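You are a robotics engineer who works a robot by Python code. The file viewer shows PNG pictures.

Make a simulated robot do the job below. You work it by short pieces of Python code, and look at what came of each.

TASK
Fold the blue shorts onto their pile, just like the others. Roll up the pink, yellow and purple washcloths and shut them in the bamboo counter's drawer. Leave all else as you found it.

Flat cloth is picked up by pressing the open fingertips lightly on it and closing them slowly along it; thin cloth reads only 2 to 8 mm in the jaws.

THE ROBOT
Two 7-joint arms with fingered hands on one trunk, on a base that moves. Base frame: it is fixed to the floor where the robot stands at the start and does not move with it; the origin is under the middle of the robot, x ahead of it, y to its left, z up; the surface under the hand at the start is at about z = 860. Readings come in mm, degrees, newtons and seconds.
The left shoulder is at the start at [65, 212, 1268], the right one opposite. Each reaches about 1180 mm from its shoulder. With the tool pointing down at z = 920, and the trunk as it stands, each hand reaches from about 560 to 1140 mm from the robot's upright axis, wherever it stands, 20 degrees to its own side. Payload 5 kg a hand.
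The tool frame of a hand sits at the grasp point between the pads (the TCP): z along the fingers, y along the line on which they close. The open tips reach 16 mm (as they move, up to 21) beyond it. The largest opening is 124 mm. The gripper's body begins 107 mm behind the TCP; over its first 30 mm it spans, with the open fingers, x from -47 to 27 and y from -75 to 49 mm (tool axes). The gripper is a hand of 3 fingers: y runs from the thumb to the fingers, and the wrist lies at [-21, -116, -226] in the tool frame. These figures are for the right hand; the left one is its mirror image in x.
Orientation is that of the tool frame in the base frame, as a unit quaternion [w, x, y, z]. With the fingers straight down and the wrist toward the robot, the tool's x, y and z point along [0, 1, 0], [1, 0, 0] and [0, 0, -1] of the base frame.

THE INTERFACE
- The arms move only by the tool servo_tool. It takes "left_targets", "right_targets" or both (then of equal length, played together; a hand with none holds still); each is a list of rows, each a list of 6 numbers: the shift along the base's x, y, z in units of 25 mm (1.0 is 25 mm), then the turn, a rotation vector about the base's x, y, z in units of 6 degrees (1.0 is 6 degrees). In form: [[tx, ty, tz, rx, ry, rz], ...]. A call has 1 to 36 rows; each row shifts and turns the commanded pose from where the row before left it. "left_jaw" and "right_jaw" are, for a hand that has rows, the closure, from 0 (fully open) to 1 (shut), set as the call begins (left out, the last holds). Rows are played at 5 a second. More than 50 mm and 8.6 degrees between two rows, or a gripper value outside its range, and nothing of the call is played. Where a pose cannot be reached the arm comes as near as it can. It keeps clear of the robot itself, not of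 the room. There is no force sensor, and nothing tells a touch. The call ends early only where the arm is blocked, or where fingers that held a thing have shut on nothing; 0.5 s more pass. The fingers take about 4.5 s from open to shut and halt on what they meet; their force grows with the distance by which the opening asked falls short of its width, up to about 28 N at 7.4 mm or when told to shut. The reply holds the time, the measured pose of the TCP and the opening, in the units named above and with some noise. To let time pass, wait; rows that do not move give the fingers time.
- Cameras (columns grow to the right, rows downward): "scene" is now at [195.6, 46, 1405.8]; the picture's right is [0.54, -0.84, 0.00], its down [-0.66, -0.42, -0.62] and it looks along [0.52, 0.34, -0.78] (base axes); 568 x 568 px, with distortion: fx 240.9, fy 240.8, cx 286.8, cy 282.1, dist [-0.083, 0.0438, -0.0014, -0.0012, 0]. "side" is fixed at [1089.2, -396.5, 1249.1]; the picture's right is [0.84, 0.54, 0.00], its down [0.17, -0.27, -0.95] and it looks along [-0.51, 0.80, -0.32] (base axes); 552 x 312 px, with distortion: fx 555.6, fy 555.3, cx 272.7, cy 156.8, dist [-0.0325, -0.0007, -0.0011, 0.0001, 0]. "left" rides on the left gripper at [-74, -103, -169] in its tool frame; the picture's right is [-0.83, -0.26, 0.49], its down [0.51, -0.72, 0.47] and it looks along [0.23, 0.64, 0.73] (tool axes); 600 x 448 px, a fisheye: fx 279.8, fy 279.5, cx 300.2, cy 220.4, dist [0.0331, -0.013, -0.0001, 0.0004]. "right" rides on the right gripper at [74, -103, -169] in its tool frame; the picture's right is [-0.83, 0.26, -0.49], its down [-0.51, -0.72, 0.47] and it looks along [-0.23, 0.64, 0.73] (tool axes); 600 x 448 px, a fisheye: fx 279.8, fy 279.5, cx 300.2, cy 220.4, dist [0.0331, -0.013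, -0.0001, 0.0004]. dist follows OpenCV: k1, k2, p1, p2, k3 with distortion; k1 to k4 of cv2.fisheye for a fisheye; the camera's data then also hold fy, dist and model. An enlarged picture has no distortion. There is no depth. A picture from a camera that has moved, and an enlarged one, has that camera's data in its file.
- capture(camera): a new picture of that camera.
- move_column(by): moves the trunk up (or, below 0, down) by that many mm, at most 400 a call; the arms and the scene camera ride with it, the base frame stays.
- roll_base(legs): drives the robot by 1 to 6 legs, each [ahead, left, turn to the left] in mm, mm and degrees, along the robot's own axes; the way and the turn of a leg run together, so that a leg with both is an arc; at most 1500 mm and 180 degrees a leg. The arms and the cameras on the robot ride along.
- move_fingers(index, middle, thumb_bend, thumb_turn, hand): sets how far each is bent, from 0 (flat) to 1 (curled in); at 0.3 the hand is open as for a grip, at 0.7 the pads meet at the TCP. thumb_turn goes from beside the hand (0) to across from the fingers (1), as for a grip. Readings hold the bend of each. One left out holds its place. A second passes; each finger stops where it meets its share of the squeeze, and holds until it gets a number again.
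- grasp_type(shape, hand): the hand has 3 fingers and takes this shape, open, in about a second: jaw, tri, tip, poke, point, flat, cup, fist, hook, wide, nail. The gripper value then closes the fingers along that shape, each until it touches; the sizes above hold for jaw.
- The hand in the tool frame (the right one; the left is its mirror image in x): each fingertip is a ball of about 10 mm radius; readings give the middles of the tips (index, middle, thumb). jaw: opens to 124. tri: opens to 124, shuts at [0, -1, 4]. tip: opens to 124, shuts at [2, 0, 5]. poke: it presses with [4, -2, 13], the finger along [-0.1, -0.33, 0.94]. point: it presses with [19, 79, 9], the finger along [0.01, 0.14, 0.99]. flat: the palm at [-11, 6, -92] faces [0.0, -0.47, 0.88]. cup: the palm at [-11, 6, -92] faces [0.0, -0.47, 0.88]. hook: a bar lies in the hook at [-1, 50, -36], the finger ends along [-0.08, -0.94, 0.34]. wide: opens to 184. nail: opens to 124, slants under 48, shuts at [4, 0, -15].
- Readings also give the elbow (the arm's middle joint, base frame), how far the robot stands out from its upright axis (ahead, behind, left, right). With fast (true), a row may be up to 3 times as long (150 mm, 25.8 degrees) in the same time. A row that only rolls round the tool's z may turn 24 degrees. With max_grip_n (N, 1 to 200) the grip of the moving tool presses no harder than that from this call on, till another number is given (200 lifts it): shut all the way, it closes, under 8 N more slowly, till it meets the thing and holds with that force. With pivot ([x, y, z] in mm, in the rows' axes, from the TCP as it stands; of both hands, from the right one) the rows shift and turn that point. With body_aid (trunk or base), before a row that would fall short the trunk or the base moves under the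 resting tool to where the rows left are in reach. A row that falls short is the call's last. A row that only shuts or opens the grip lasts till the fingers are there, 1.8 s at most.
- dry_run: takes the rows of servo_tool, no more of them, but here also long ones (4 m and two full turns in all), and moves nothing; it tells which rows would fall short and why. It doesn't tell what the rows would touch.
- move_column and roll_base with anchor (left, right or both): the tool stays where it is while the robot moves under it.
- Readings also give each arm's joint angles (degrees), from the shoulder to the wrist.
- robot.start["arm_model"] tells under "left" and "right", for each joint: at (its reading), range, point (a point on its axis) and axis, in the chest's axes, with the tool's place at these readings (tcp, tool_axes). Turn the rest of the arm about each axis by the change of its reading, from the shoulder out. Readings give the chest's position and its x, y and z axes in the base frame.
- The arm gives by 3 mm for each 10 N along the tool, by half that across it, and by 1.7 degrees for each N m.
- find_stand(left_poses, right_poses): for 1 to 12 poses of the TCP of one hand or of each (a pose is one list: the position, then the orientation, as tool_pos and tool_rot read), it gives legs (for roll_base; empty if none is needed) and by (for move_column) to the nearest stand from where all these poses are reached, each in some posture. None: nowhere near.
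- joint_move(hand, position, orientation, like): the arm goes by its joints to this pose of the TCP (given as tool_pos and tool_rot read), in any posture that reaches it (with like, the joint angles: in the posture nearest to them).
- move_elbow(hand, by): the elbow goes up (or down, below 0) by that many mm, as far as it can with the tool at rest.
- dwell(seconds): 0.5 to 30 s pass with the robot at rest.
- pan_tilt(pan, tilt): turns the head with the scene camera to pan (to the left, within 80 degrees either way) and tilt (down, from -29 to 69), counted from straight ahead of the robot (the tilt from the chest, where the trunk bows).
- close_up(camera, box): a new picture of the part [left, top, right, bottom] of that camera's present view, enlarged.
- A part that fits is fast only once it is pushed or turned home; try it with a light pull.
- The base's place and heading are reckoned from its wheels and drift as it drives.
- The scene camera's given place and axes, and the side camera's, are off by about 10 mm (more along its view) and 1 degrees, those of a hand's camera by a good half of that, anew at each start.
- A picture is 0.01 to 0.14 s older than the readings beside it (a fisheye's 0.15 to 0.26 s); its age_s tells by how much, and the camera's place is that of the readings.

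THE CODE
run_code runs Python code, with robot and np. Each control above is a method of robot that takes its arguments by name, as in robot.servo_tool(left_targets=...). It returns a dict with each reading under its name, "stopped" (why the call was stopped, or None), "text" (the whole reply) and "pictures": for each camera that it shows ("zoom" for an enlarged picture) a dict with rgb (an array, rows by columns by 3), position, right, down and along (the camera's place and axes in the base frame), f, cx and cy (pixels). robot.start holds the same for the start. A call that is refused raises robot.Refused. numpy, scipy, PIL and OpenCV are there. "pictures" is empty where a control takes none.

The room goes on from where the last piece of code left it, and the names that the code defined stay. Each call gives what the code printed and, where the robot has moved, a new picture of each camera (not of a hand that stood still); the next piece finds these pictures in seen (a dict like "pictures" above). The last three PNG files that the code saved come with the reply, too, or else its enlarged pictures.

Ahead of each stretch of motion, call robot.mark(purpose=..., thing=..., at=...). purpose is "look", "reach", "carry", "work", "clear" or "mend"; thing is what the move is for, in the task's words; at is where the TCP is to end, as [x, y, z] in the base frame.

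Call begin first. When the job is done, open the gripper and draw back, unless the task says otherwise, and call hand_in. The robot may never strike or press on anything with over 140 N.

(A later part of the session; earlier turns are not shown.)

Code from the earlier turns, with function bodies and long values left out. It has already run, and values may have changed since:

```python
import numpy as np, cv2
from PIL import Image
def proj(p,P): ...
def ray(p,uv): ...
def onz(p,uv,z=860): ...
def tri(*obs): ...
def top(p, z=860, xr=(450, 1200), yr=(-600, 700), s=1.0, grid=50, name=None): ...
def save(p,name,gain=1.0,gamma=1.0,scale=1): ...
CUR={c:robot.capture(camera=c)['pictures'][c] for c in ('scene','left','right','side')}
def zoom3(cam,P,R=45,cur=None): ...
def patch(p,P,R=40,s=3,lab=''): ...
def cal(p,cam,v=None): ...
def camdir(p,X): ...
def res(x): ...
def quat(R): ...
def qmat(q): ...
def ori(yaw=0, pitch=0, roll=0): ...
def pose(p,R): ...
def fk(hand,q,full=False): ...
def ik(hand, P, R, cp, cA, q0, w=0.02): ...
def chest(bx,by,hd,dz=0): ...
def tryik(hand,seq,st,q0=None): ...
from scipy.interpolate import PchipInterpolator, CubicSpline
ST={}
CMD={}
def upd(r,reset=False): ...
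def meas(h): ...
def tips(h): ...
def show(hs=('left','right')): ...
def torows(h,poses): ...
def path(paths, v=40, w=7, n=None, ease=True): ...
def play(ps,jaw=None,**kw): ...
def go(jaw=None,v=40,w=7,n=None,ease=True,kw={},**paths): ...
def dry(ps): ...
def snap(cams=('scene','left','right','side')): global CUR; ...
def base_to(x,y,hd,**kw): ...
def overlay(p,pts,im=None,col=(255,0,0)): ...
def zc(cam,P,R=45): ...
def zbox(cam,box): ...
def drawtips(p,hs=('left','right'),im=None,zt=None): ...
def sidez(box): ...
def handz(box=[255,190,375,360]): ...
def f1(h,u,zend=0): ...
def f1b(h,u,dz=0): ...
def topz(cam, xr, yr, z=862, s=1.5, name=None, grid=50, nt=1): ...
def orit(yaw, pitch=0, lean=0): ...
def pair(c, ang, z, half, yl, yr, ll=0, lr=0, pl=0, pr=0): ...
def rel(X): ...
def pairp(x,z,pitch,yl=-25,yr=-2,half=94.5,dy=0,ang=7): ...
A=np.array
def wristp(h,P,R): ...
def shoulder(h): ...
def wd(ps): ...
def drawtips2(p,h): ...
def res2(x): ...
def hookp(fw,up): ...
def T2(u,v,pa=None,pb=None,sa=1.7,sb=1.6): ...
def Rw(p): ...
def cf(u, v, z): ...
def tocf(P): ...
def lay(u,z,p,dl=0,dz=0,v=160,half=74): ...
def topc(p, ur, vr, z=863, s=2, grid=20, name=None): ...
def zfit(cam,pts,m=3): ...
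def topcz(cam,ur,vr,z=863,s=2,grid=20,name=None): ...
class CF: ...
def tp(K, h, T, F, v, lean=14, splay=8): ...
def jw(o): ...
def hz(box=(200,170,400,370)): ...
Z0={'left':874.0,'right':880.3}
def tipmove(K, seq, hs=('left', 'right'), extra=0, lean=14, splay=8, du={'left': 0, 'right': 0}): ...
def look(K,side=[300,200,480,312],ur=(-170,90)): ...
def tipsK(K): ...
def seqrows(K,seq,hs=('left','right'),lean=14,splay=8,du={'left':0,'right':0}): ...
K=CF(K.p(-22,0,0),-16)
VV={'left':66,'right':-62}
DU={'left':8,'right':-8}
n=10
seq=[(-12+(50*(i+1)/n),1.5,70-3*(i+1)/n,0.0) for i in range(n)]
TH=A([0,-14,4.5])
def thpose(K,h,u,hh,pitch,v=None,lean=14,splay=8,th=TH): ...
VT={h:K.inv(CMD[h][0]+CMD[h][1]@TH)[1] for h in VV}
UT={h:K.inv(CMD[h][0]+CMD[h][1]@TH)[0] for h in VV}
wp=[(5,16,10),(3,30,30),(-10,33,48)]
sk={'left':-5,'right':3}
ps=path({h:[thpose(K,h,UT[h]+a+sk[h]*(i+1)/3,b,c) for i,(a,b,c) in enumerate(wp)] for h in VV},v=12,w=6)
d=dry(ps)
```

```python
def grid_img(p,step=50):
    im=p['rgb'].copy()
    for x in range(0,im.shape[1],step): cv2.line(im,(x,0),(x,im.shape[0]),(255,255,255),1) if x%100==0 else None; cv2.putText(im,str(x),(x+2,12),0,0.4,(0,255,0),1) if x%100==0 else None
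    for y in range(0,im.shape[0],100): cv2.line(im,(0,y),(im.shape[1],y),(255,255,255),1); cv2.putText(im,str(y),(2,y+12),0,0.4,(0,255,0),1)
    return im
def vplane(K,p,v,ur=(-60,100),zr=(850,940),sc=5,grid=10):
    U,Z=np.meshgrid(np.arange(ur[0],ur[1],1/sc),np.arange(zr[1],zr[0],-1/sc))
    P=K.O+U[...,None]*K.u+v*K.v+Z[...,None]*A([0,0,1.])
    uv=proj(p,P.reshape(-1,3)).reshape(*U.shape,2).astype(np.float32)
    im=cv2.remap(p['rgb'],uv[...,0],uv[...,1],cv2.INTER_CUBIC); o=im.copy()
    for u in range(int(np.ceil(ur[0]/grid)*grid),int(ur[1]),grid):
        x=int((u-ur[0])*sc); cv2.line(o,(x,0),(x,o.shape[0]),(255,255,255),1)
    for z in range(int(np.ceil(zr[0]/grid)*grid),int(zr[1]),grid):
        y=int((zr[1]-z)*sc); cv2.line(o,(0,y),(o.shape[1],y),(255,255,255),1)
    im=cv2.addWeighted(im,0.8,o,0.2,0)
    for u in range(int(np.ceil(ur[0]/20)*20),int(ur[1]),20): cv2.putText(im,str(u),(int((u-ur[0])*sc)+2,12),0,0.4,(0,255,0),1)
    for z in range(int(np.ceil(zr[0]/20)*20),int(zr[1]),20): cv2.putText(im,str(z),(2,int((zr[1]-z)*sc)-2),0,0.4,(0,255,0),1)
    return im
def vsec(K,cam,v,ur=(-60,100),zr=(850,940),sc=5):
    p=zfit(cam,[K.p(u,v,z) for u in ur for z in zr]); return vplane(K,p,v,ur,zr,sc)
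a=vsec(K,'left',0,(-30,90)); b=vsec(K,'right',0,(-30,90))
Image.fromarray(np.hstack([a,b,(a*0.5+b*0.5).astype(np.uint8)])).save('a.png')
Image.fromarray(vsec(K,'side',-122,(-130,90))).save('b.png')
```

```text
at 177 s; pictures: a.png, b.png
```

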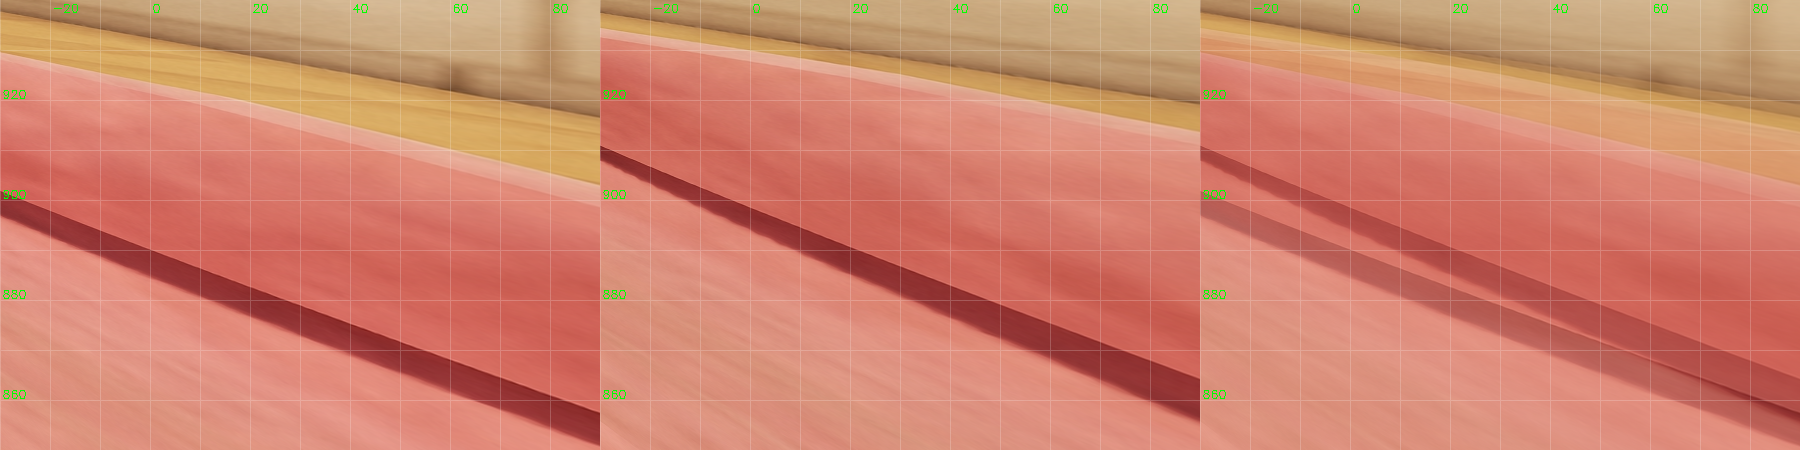

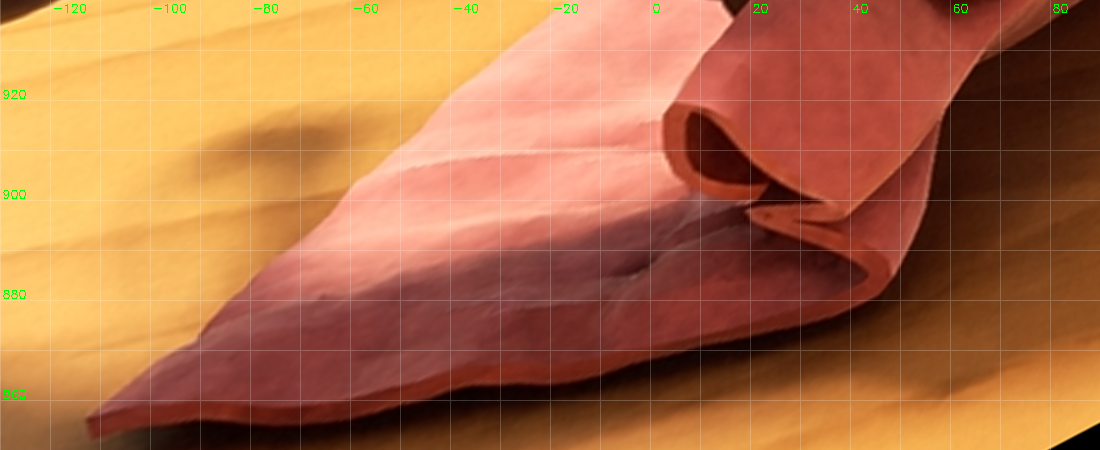

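```python
robot.mark(purpose='work',thing='pink washcloth',at=K.p(10,-62,893).tolist())
r=upd(robot.move_elbow(hand='right',by=80)); print(r['stopped'], ST['right_elbow'], ST['right_joint angles'])
U1={h:K.inv(CMD[h][0]+CMD[h][1]@TH)[0] for h in VV}; print(U1)
UE={'left':5,'right':2}
wp=[(0.3,21,51),(0.75,9,52),(1,1.5,52)]
ps=path({h:[thpose(K,h,U1[h]+a*(UE[h]-U1[h]),b,c) for a,b,c in wp] for h in VV},v=7,w=6)
d=dry(ps)
if 'every row' in d['text']:
    play(ps); tipsK(K); show(); look(K,side=[300,190,480,302])
```

```text
None [534.0, -196.9, 1038.2] [81.8, 32.2, -85.7, 107.1, -27.5, -82.1, 97.4]
{'left': np.float64(32.1), 'right': np.float64(24.1)}
every row is in reach
left fingertips at the last pose, as now bent (base frame): [[889.0, 376.0, 891.0], [899.0, 397.0, 891.0], [880.0, 389.0, 875.0]]
right fingertips at the last pose, as now bent (base frame): [[855.0, 273.0, 896.0], [854.0, 250.0, 895.0], [840.0, 266.0, 880.0]]
left err [ 0.3  -0.08 -1.4 ] open 0.0 tips [[15.6, 55.8, 16.4], [21.3, 79.5, 15.6], [5.1, 67.3, -0.1]]
right err [-0.58  0.45 -0.4 ] open 0.0 tips [[12.4, -52.3, 16.1], [17.3, -75.9, 15.2], [-0.6, -63.0, 0.0]]
t 180.6 stopped None base [58.7, 182.7, 7.5] chest [106.1, 188.8, 1275.3]
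left [885.9 388.5 888. ] err [ 0.3  -0.08 -1.4 ] rot err [-0.    0.03  0.11] open 0.0 bend [0.67, 0.71, 0.69, 1.0] 
   tips [[-9.3, 6.7, 5.5], [15.0, 6.2, 4.6], [-0.5, -14.2, 4.6]] world [[888.2, 376.2, 890.4], [900.1, 397.4, 889.6], [881.3, 390.2, 873.9]] 
   q [60.6, 43.0, -52.8, 91.8, 28.5, 4.6, 27.1] elbow [289.9, 734.0, 979.9]
right [846.3 264.9 895.3] err [-0.58  0.45 -0.4 ] rot err [0.33 0.19 0.14] open 0.0 bend [0.68, 0.71, 0.67, 1.0] 
   tips [[8.3, 6.0, 6.8], [-15.8, 5.0, 5.2], [0.9, -15.9, 3.9]] world [[855.3, 273.2, 896.4], [853.5, 249.1, 895.5], [839.9, 266.4, 880.3]] 
   q [79.3, 31.0, -89.1, 105.9, -35.0, -84.4, 100.5] elbow [525.0, -188.0, 1019.3]
at 181 s; pictures: scene, right, left, side, a.png, b.png, c.png
```

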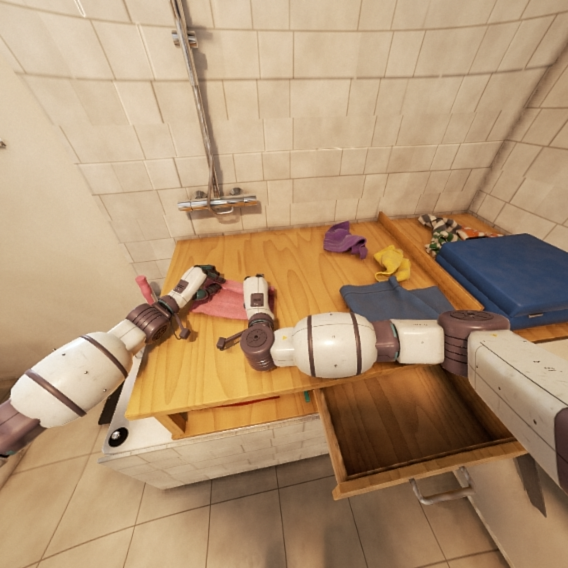

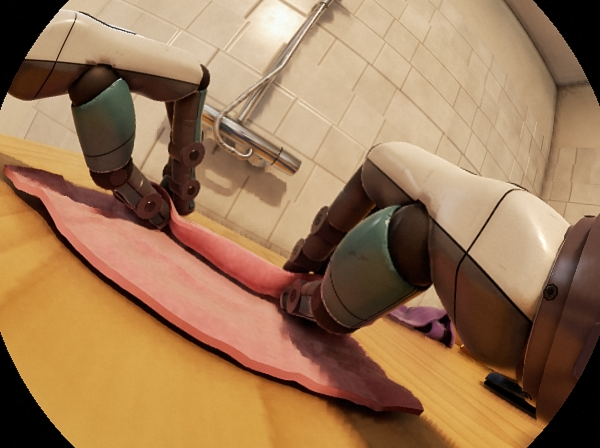

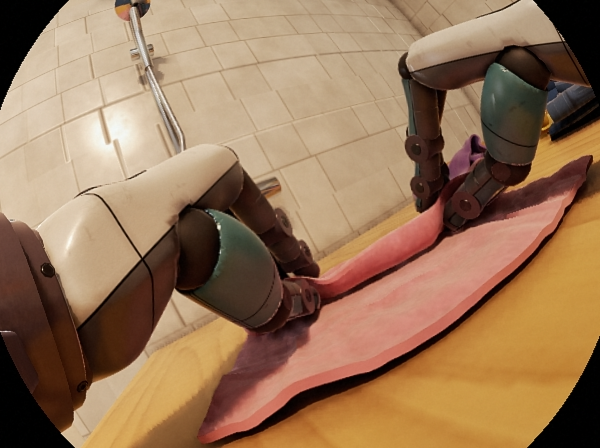

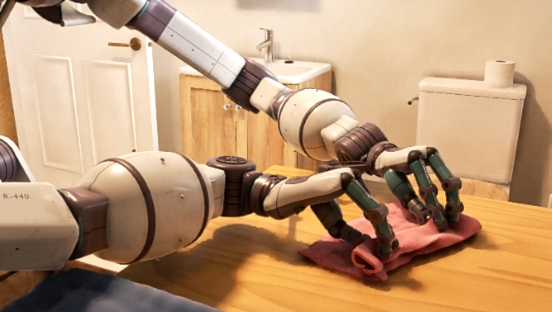

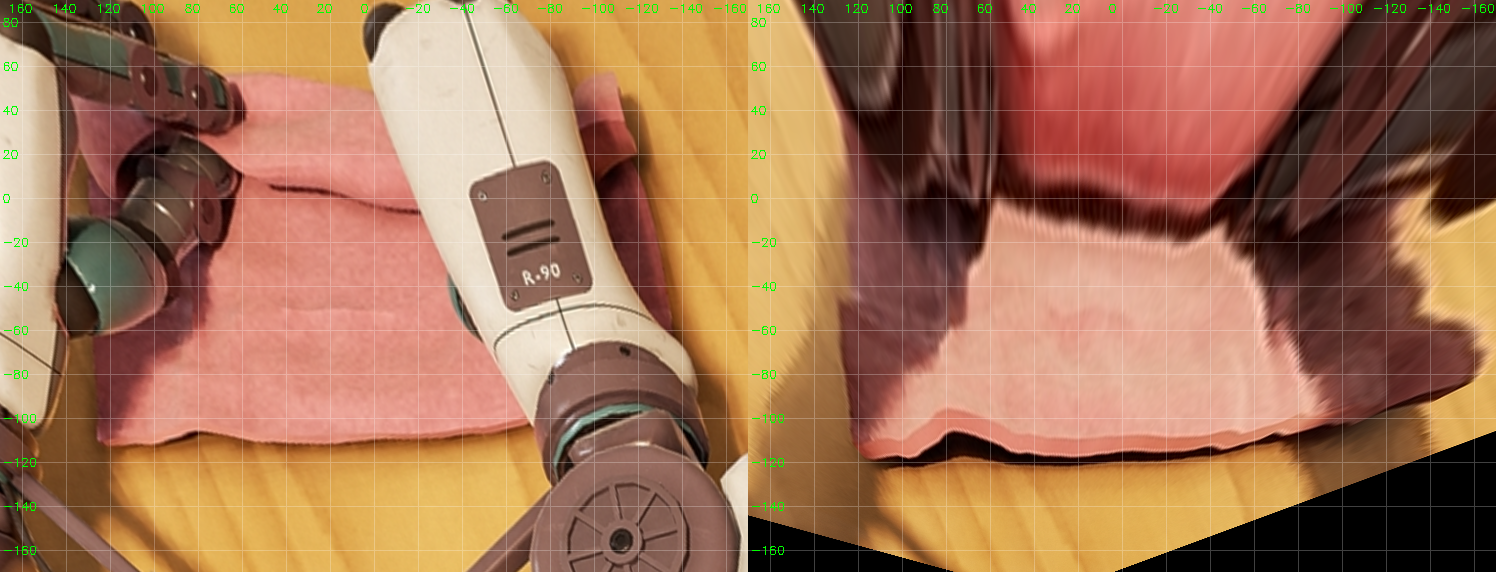

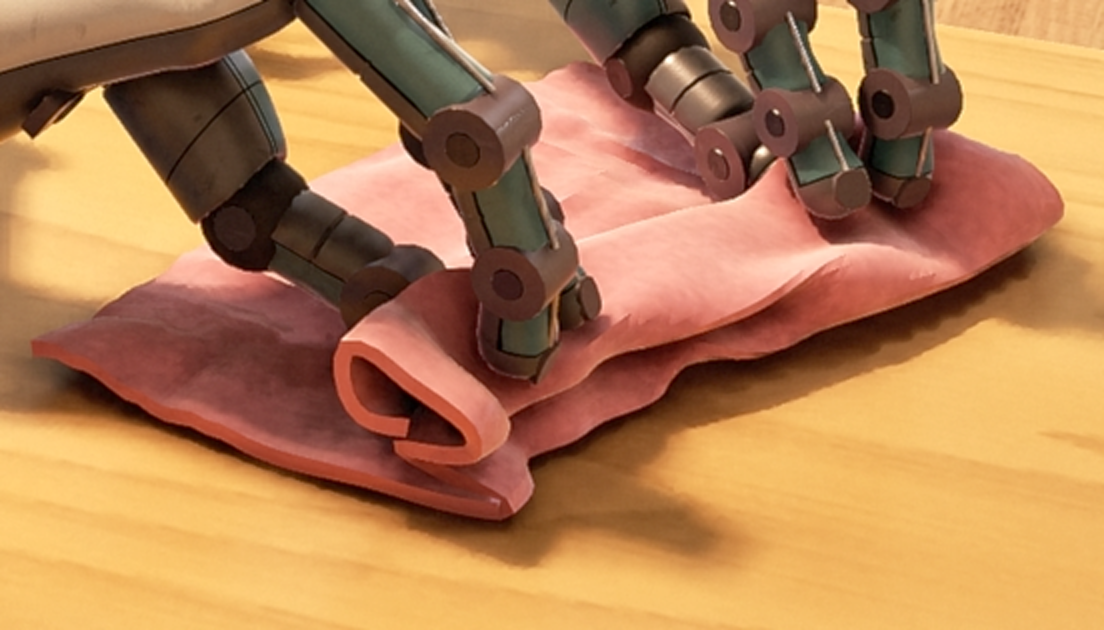

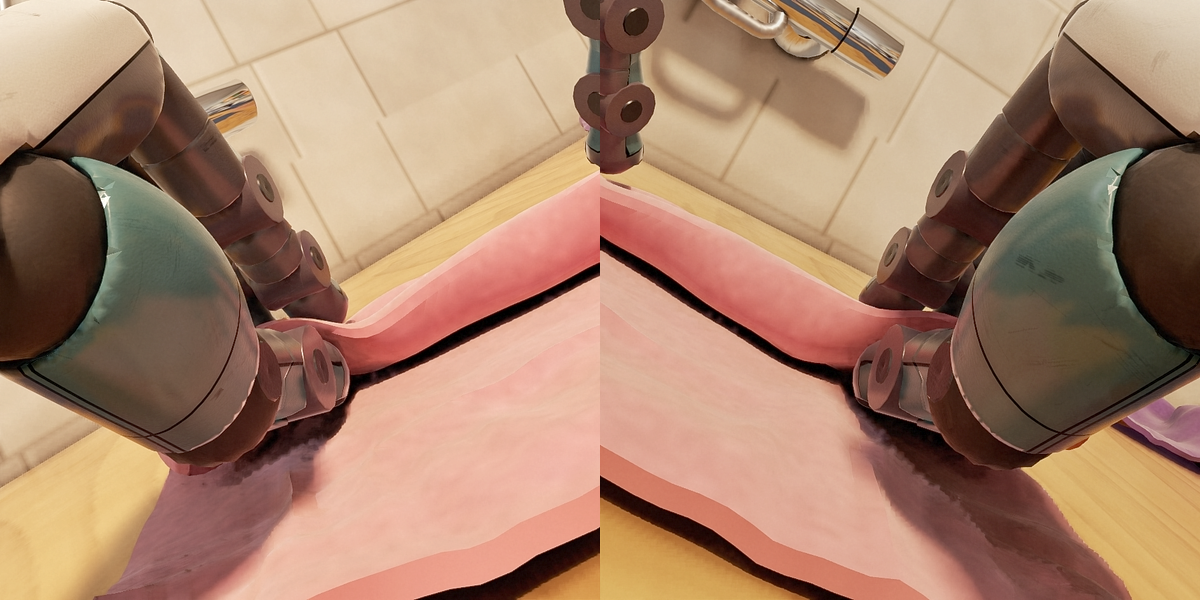

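```python
a=K.top('side',ur=(-130,110),vr=(-170,170),z=866,sc=2.4); b=K.top('side',ur=(-130,110),vr=(-170,170),z=880,sc=2.4)
Image.fromarray(np.hstack([a,b])).save('a.png')
Image.fromarray(vsec(K,'side',-122,(-130,90))).save('b.png')
Image.fromarray(K.top('scene',ur=(-130,110),vr=(-170,170),z=880,sc=3)).save('c.png')
```

```text
at 181 s; pictures: a.png, b.png, c.png
```

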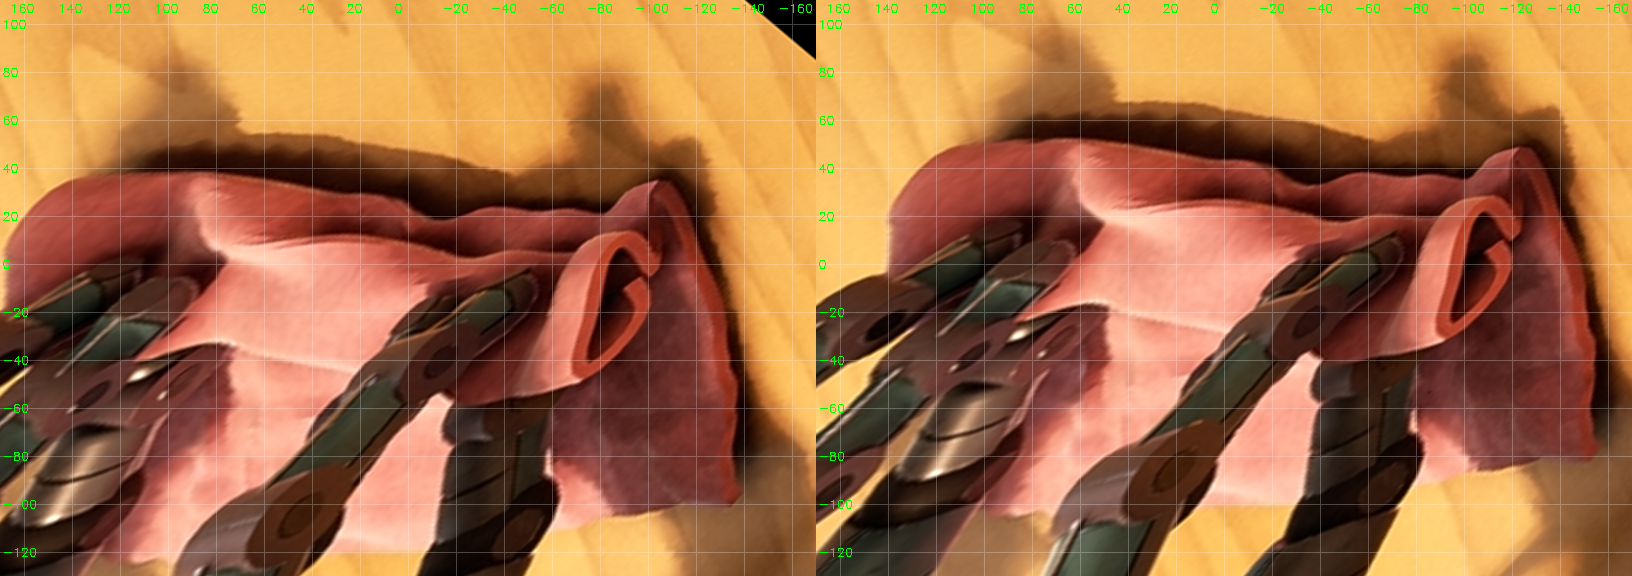

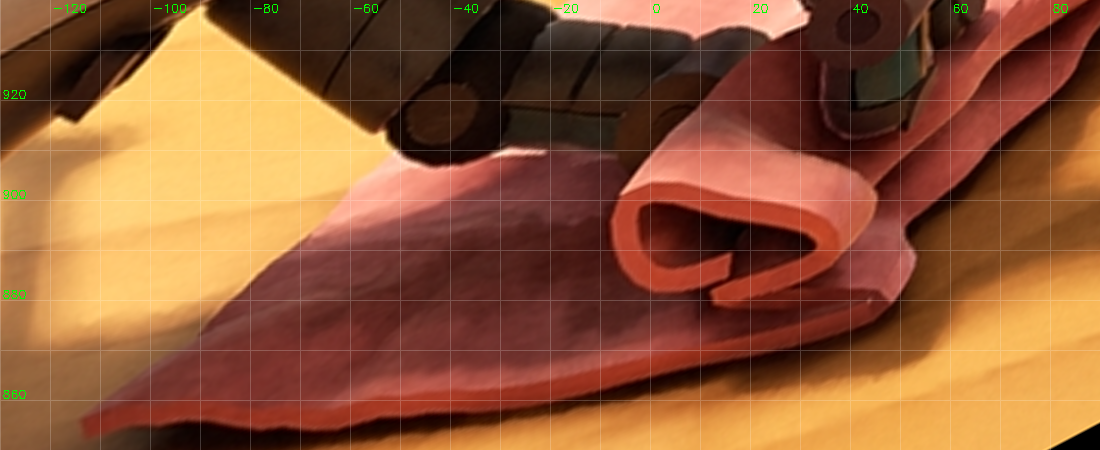

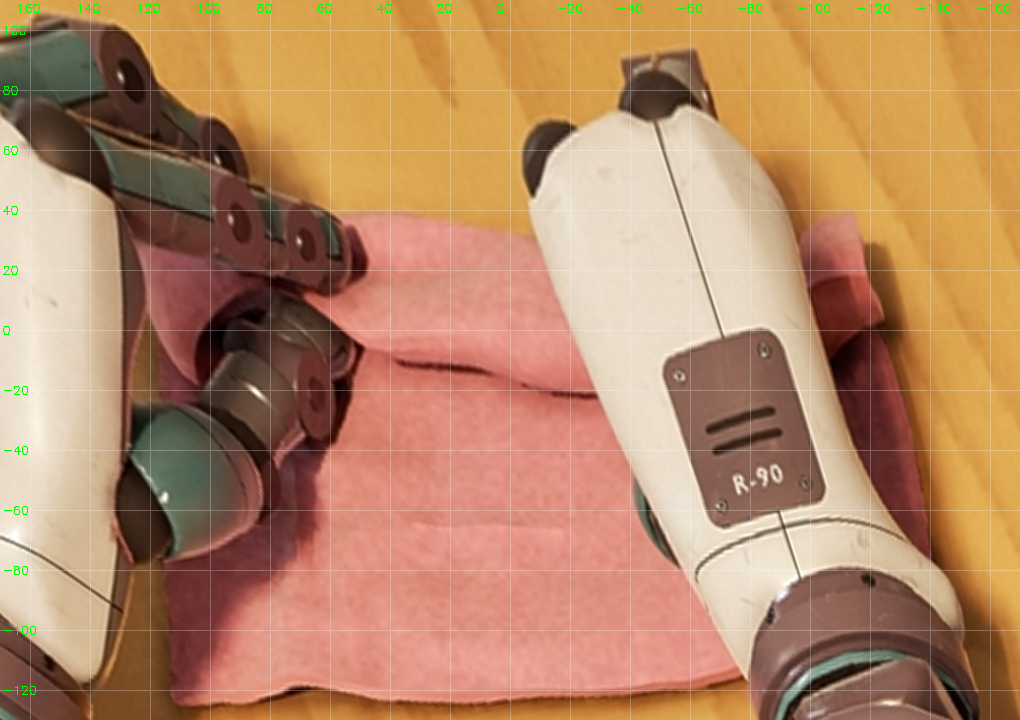

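```python
robot.mark(purpose='work',thing='pink washcloth',at=K.p(15,-62,895).tolist())
ps={h:[(CMD[h][0]+[0,0,z],CMD[h][1]) for z in (1,2.5,4,5)] for h in VV}
play(ps,jaw={h:jw(14) for h in VV}); tipsK(K)
DU={'left':8,'right':0}
seq=[(-7,3,20,31),(-10,5,24,33),(-13,8,29,33),(-16,11,34,32),(-18,15,39,30),(-20,19,44,26),(-21,21,48,20),(-21,20,50,13)]
r=tipmove(K,seq,du=DU); tipsK(K); look(K,side=[300,190,480,302])
```

```text
left err [ 0.3  -1.18 -0.4 ] open 13.3 tips [[22.2, 53.7, 31.0], [28.3, 78.1, 29.6], [3.6, 67.0, 3.4]]
right err [-0.28  0.25 -0.8 ] open 12.2 tips [[16.2, -52.1, 30.3], [22.6, -74.3, 28.8], [2.3, -63.7, 10.6]]
Traceback (most recent call last):
  File "code94", line 7, in <module>
    r=tipmove(K,seq,du=DU); tipsK(K); look(K,side=[300,190,480,302])
  File "code84", line 9, in tipmove
    return play(ps,jaw=jaw)
  File "code15", line 50, in play
    r=upd(robot.servo_tool(**a,**kw))
          ~~~~~~~~~~~~~~~~^^^^^^^^^^
Refused: row 3 steps farther than a row can; nothing moved
at 183 s; pictures: scene, right, left, side
```

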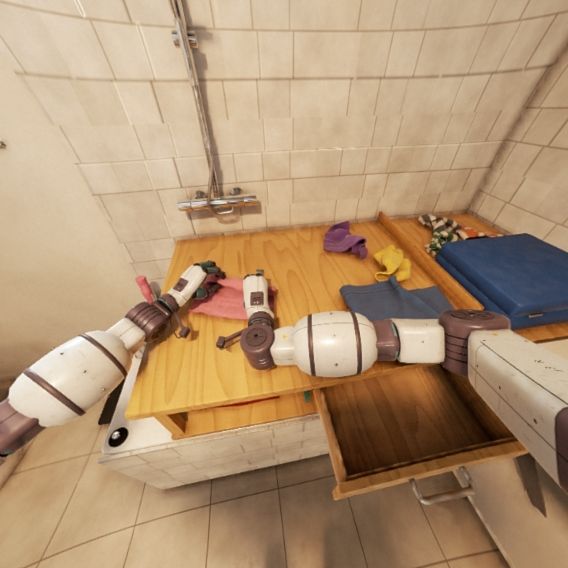

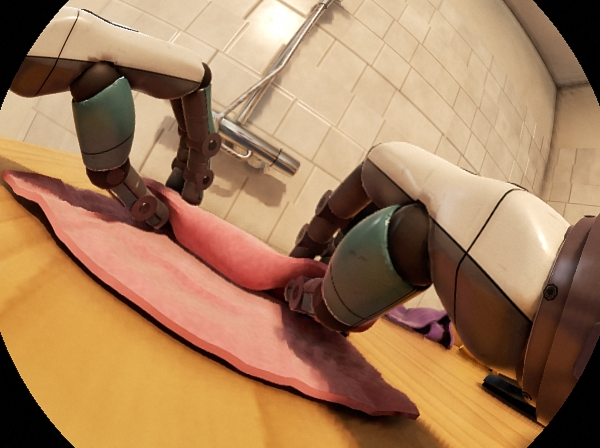

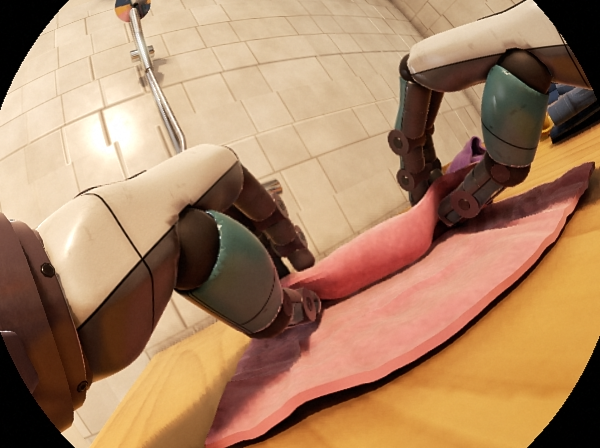

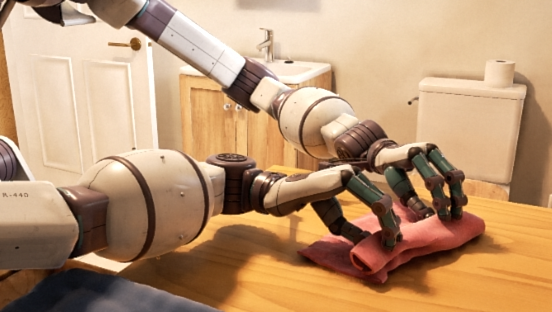

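```python
show(); look(K,side=[300,190,480,302])
```

```text
t 182.5 stopped None base [58.7, 182.7, 7.5] chest [106.1, 188.6, 1275.2]
left [885.9 387.4 894. ] err [ 0.3  -1.18 -0.4 ] rot err [-0.    0.03  0.11] open 13.3 bend [0.65, 0.65, 0.66, 1.0] 
   tips [[-9.0, 17.4, 5.4], [16.2, 16.6, 5.1], [-0.2, -17.4, 4.5]] world [[893.9, 372.3, 905.0], [906.6, 394.1, 903.6], [879.7, 390.3, 877.4]] 
   q [60.8, 43.2, -52.6, 92.4, 28.5, 3.9, 27.2] elbow [291.0, 734.8, 982.1]
right [846.6 264.7 899.9] err [-0.28  0.25 -0.8 ] rot err [0.33 0.19 0.14] open 12.2 bend [0.67, 0.67, 0.67, 1.0] 
   tips [[8.1, 15.7, 3.7], [-15.1, 15.4, 4.0], [-0.1, -9.7, 2.1]] world [[859.0, 272.4, 910.6], [859.1, 249.2, 909.1], [842.5, 265.0, 890.9]] 
   q [79.4, 31.1, -88.8, 106.3, -34.8, -84.5, 100.1] elbow [525.0, -189.0, 1019.8]
at 183 s; pictures: a.png, b.png, c.png
```

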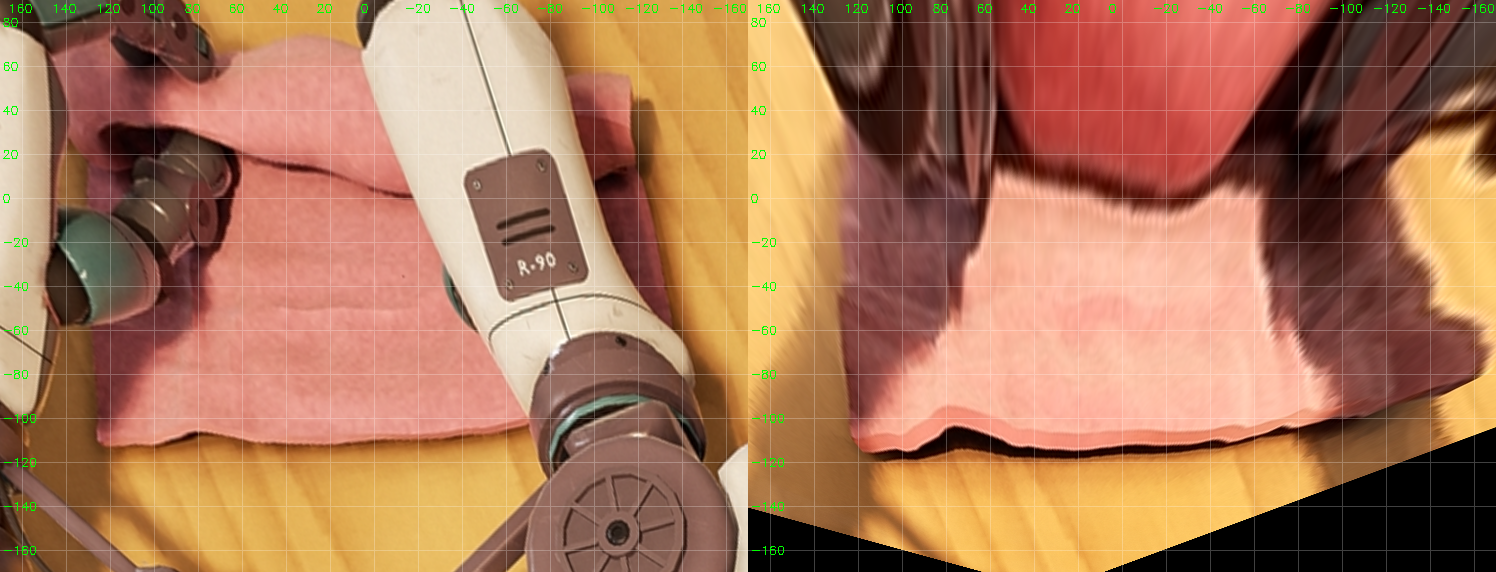

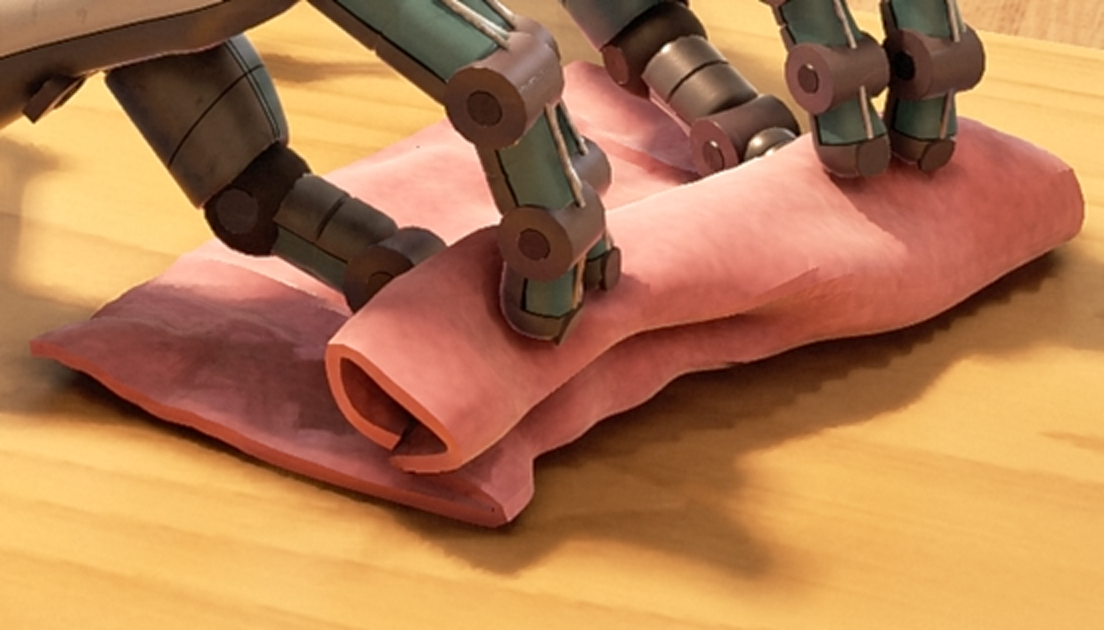

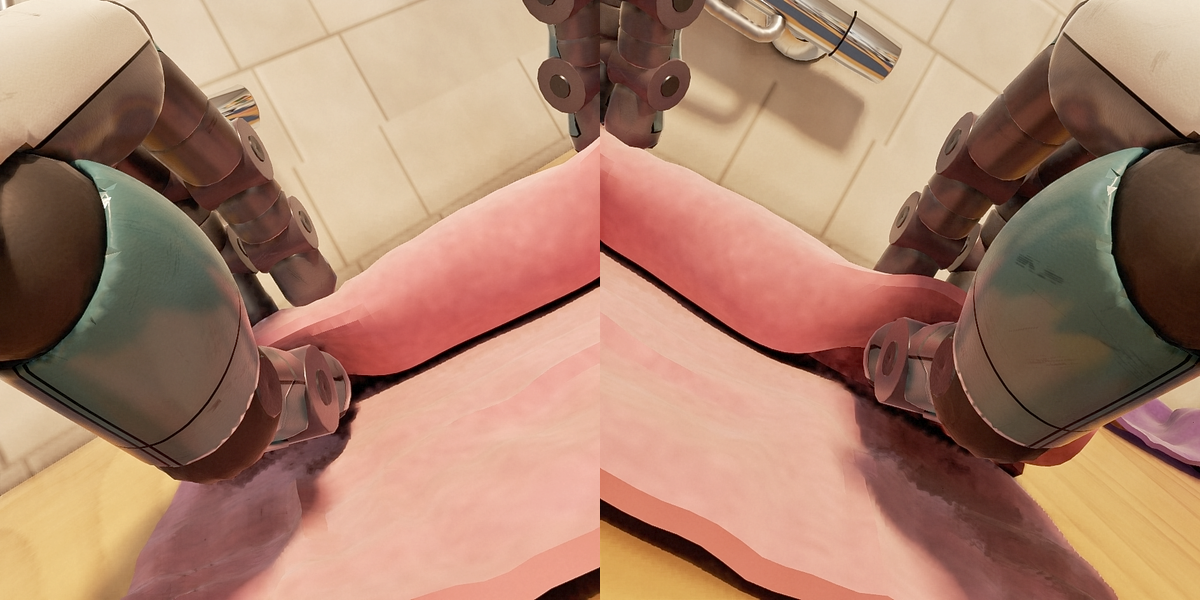

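```python
def kf(keys,n):
    keys=A(keys,float); t=np.linspace(0,1,len(keys)); return PchipInterpolator(t,keys)(np.linspace(0,1,n+1)[1:]).tolist()
def okrows(ps): return all(np.linalg.norm(r[:3])*25<49 and np.linalg.norm(r[3:])*6<8.5 for h in ps for r in np.array(torows(h,ps[h])))
def kfmove(K,keys,n,du,hs=('left','right'),extra=0,dh={'left':0,'right':0},jaw=None,lean=14,splay=8,**kw):
    while True:
        seq=kf(keys,n); ps={}; jj={}
        for h in hs:
            rr=[tp(K,h,(a+du[h],Z0[h]+b+dh[h]),(c+du[h],Z0[h]+d+dh[h]),VV[h],lean,splay) for a,b,c,d in seq]
            ps[h]=[r[0] for r in rr]+[rr[-1][0]]*extra; jj[h]=jw(rr[-1][1])
        if okrows(ps): break
        n+=1
        if n>40: raise Exception('too far')
    d=robot.dry_run(**{h+'_targets':torows(h,ps[h]) for h in hs})
    if 'every row' not in d['text']: print(d['text']); raise Exception('reach')
    print('rows',n,'jaw',jj)
    return play(ps,jaw=jj if jaw is None else jaw,**kw)
keys=[(-2,4,18,31),(-9,8,19,38),(-14,15,27,41),(-18,22,39,38),(-20,22,50,26),(-20,18,53,11)]
r=kfmove(K,keys,11,DU); tipsK(K); look(K,side=[300,190,480,302])
```

```text
rows 11 jaw {'left': 0.5777778063655701, 'right': 0.5777778063655701}
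left err [ 0.26 -1.02 -0.93] open 51.3 tips [[59.5, 50.9, 13.1], [63.3, 76.3, 7.1], [-11.1, 69.8, 15.8]]
right err [ 0.55  0.34 -1.23] open 53.6 tips [[52.5, -49.0, 12.4], [54.5, -72.7, 5.9], [-18.9, -67.2, 17.4]]
at 186 s; pictures: scene, right, left, side, a.png, b.png, c.png
```

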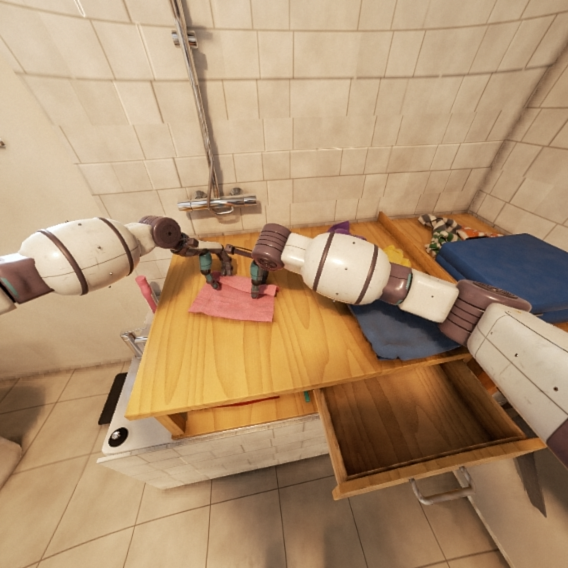

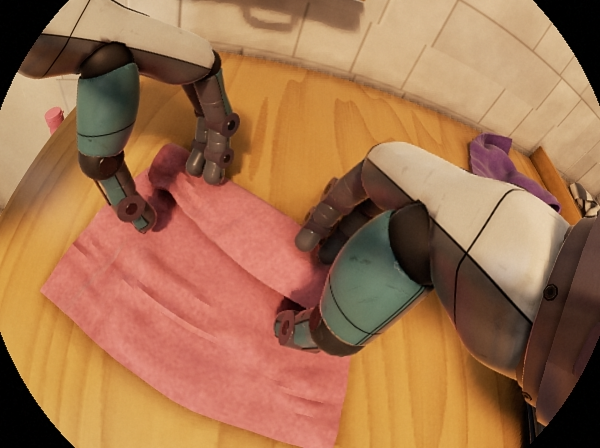

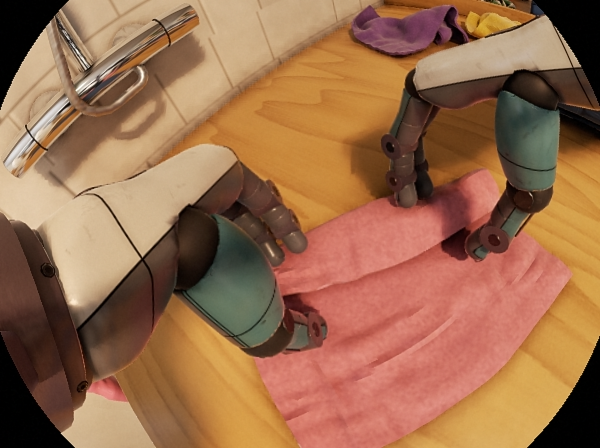

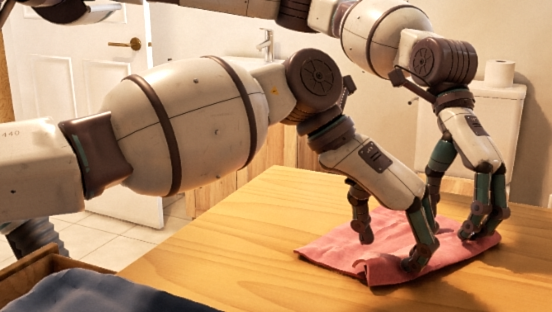

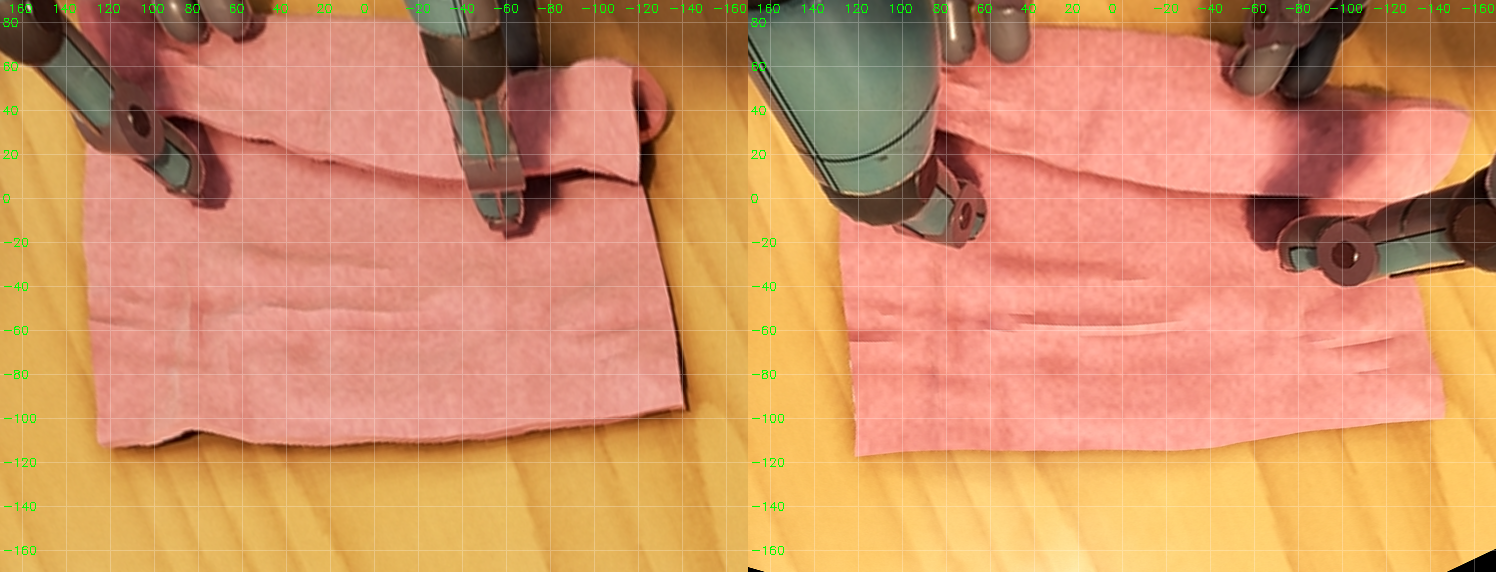

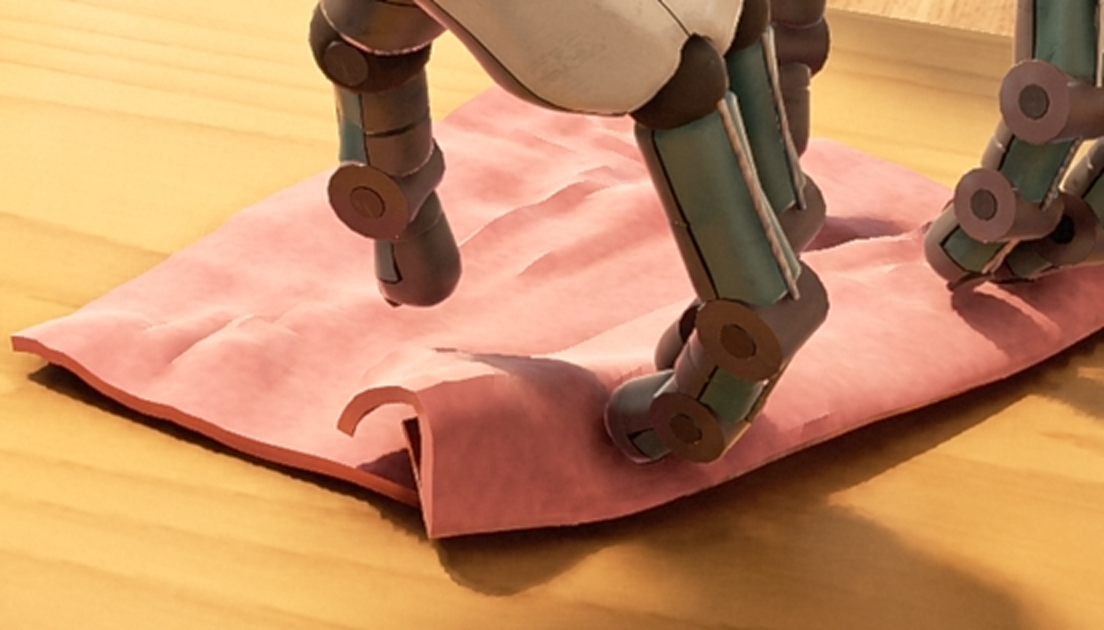

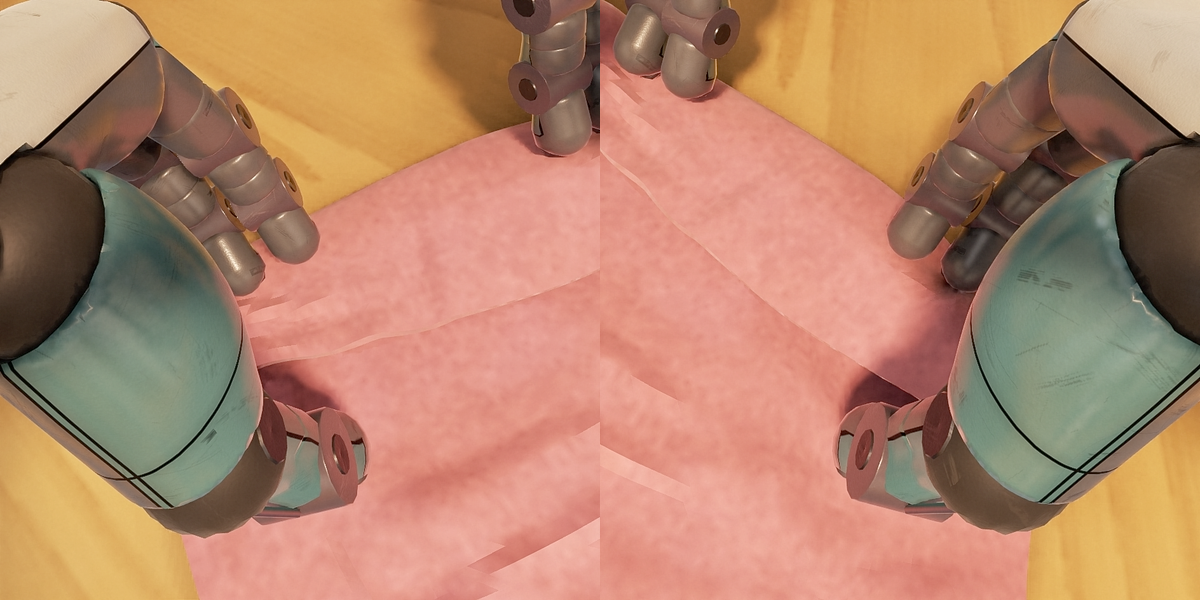

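```python
a=K.top('side',ur=(-130,110),vr=(-170,170),z=868,sc=2.4); b=K.top('right',ur=(-130,110),vr=(-170,170),z=866,sc=2.4)
Image.fromarray(np.hstack([a,b])).save('a.png')
Image.fromarray(vsec(K,'side',-118,(-130,90))).save('b.png')
a=K.top('scene',ur=(-130,110),vr=(-170,170),z=866,sc=2.4); b=K.top('left',ur=(-130,110),vr=(-170,170),z=866,sc=2.4)
Image.fromarray(np.hstack([a,b])).save('c.png')
am=robot.start['arm_model']['right']; print({k:(v if k!='joints' else None) for k,v in am.items()} if isinstance(am,dict) else am)
```

```text
{'at': [87.41, 36.25, -61.01, 118.86, 39.57, -97.43, 65.59], 'range': [[-66.0, 170.0], [-23.0, 147.0], [-147.0, 147.0], [2.0, 144.0], [-164.0, 164.0], [-115.0, 115.0], [-172.0, 172.0]], 'point': [[20.0, -128.0, 0.0], [20.0, -211.7, 0.0], [135.6, -296.6, -5.2], [424.8, -469.3, -0.9], [471.1, -348.0, 65.5], [496.0, -76.8, 192.0], [544.5, -77.1, 166.2]], 'axis': [[0.0, -1.0, 0.0], [-0.0451, 0.0, -0.999], [0.8057, -0.5912, -0.0364], [-0.2468, -0.3909, 0.8867], [0.0827, 0.9032, 0.4212], [0.4248, -0.4143, 0.8049], [0.8832, -0.0053, -0.4689]], 'slides': [False, False, False, False, False, False, False], 'tcp': [696.4, -56.7, 36.6], 'tool_axes': [[0.0053, 1.0, -0.0014], [0.906, -0.0042, 0.4232], [0.4232, -0.0035, -0.906]]}
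at 186 s; pictures: a.png, b.png, c.png
```

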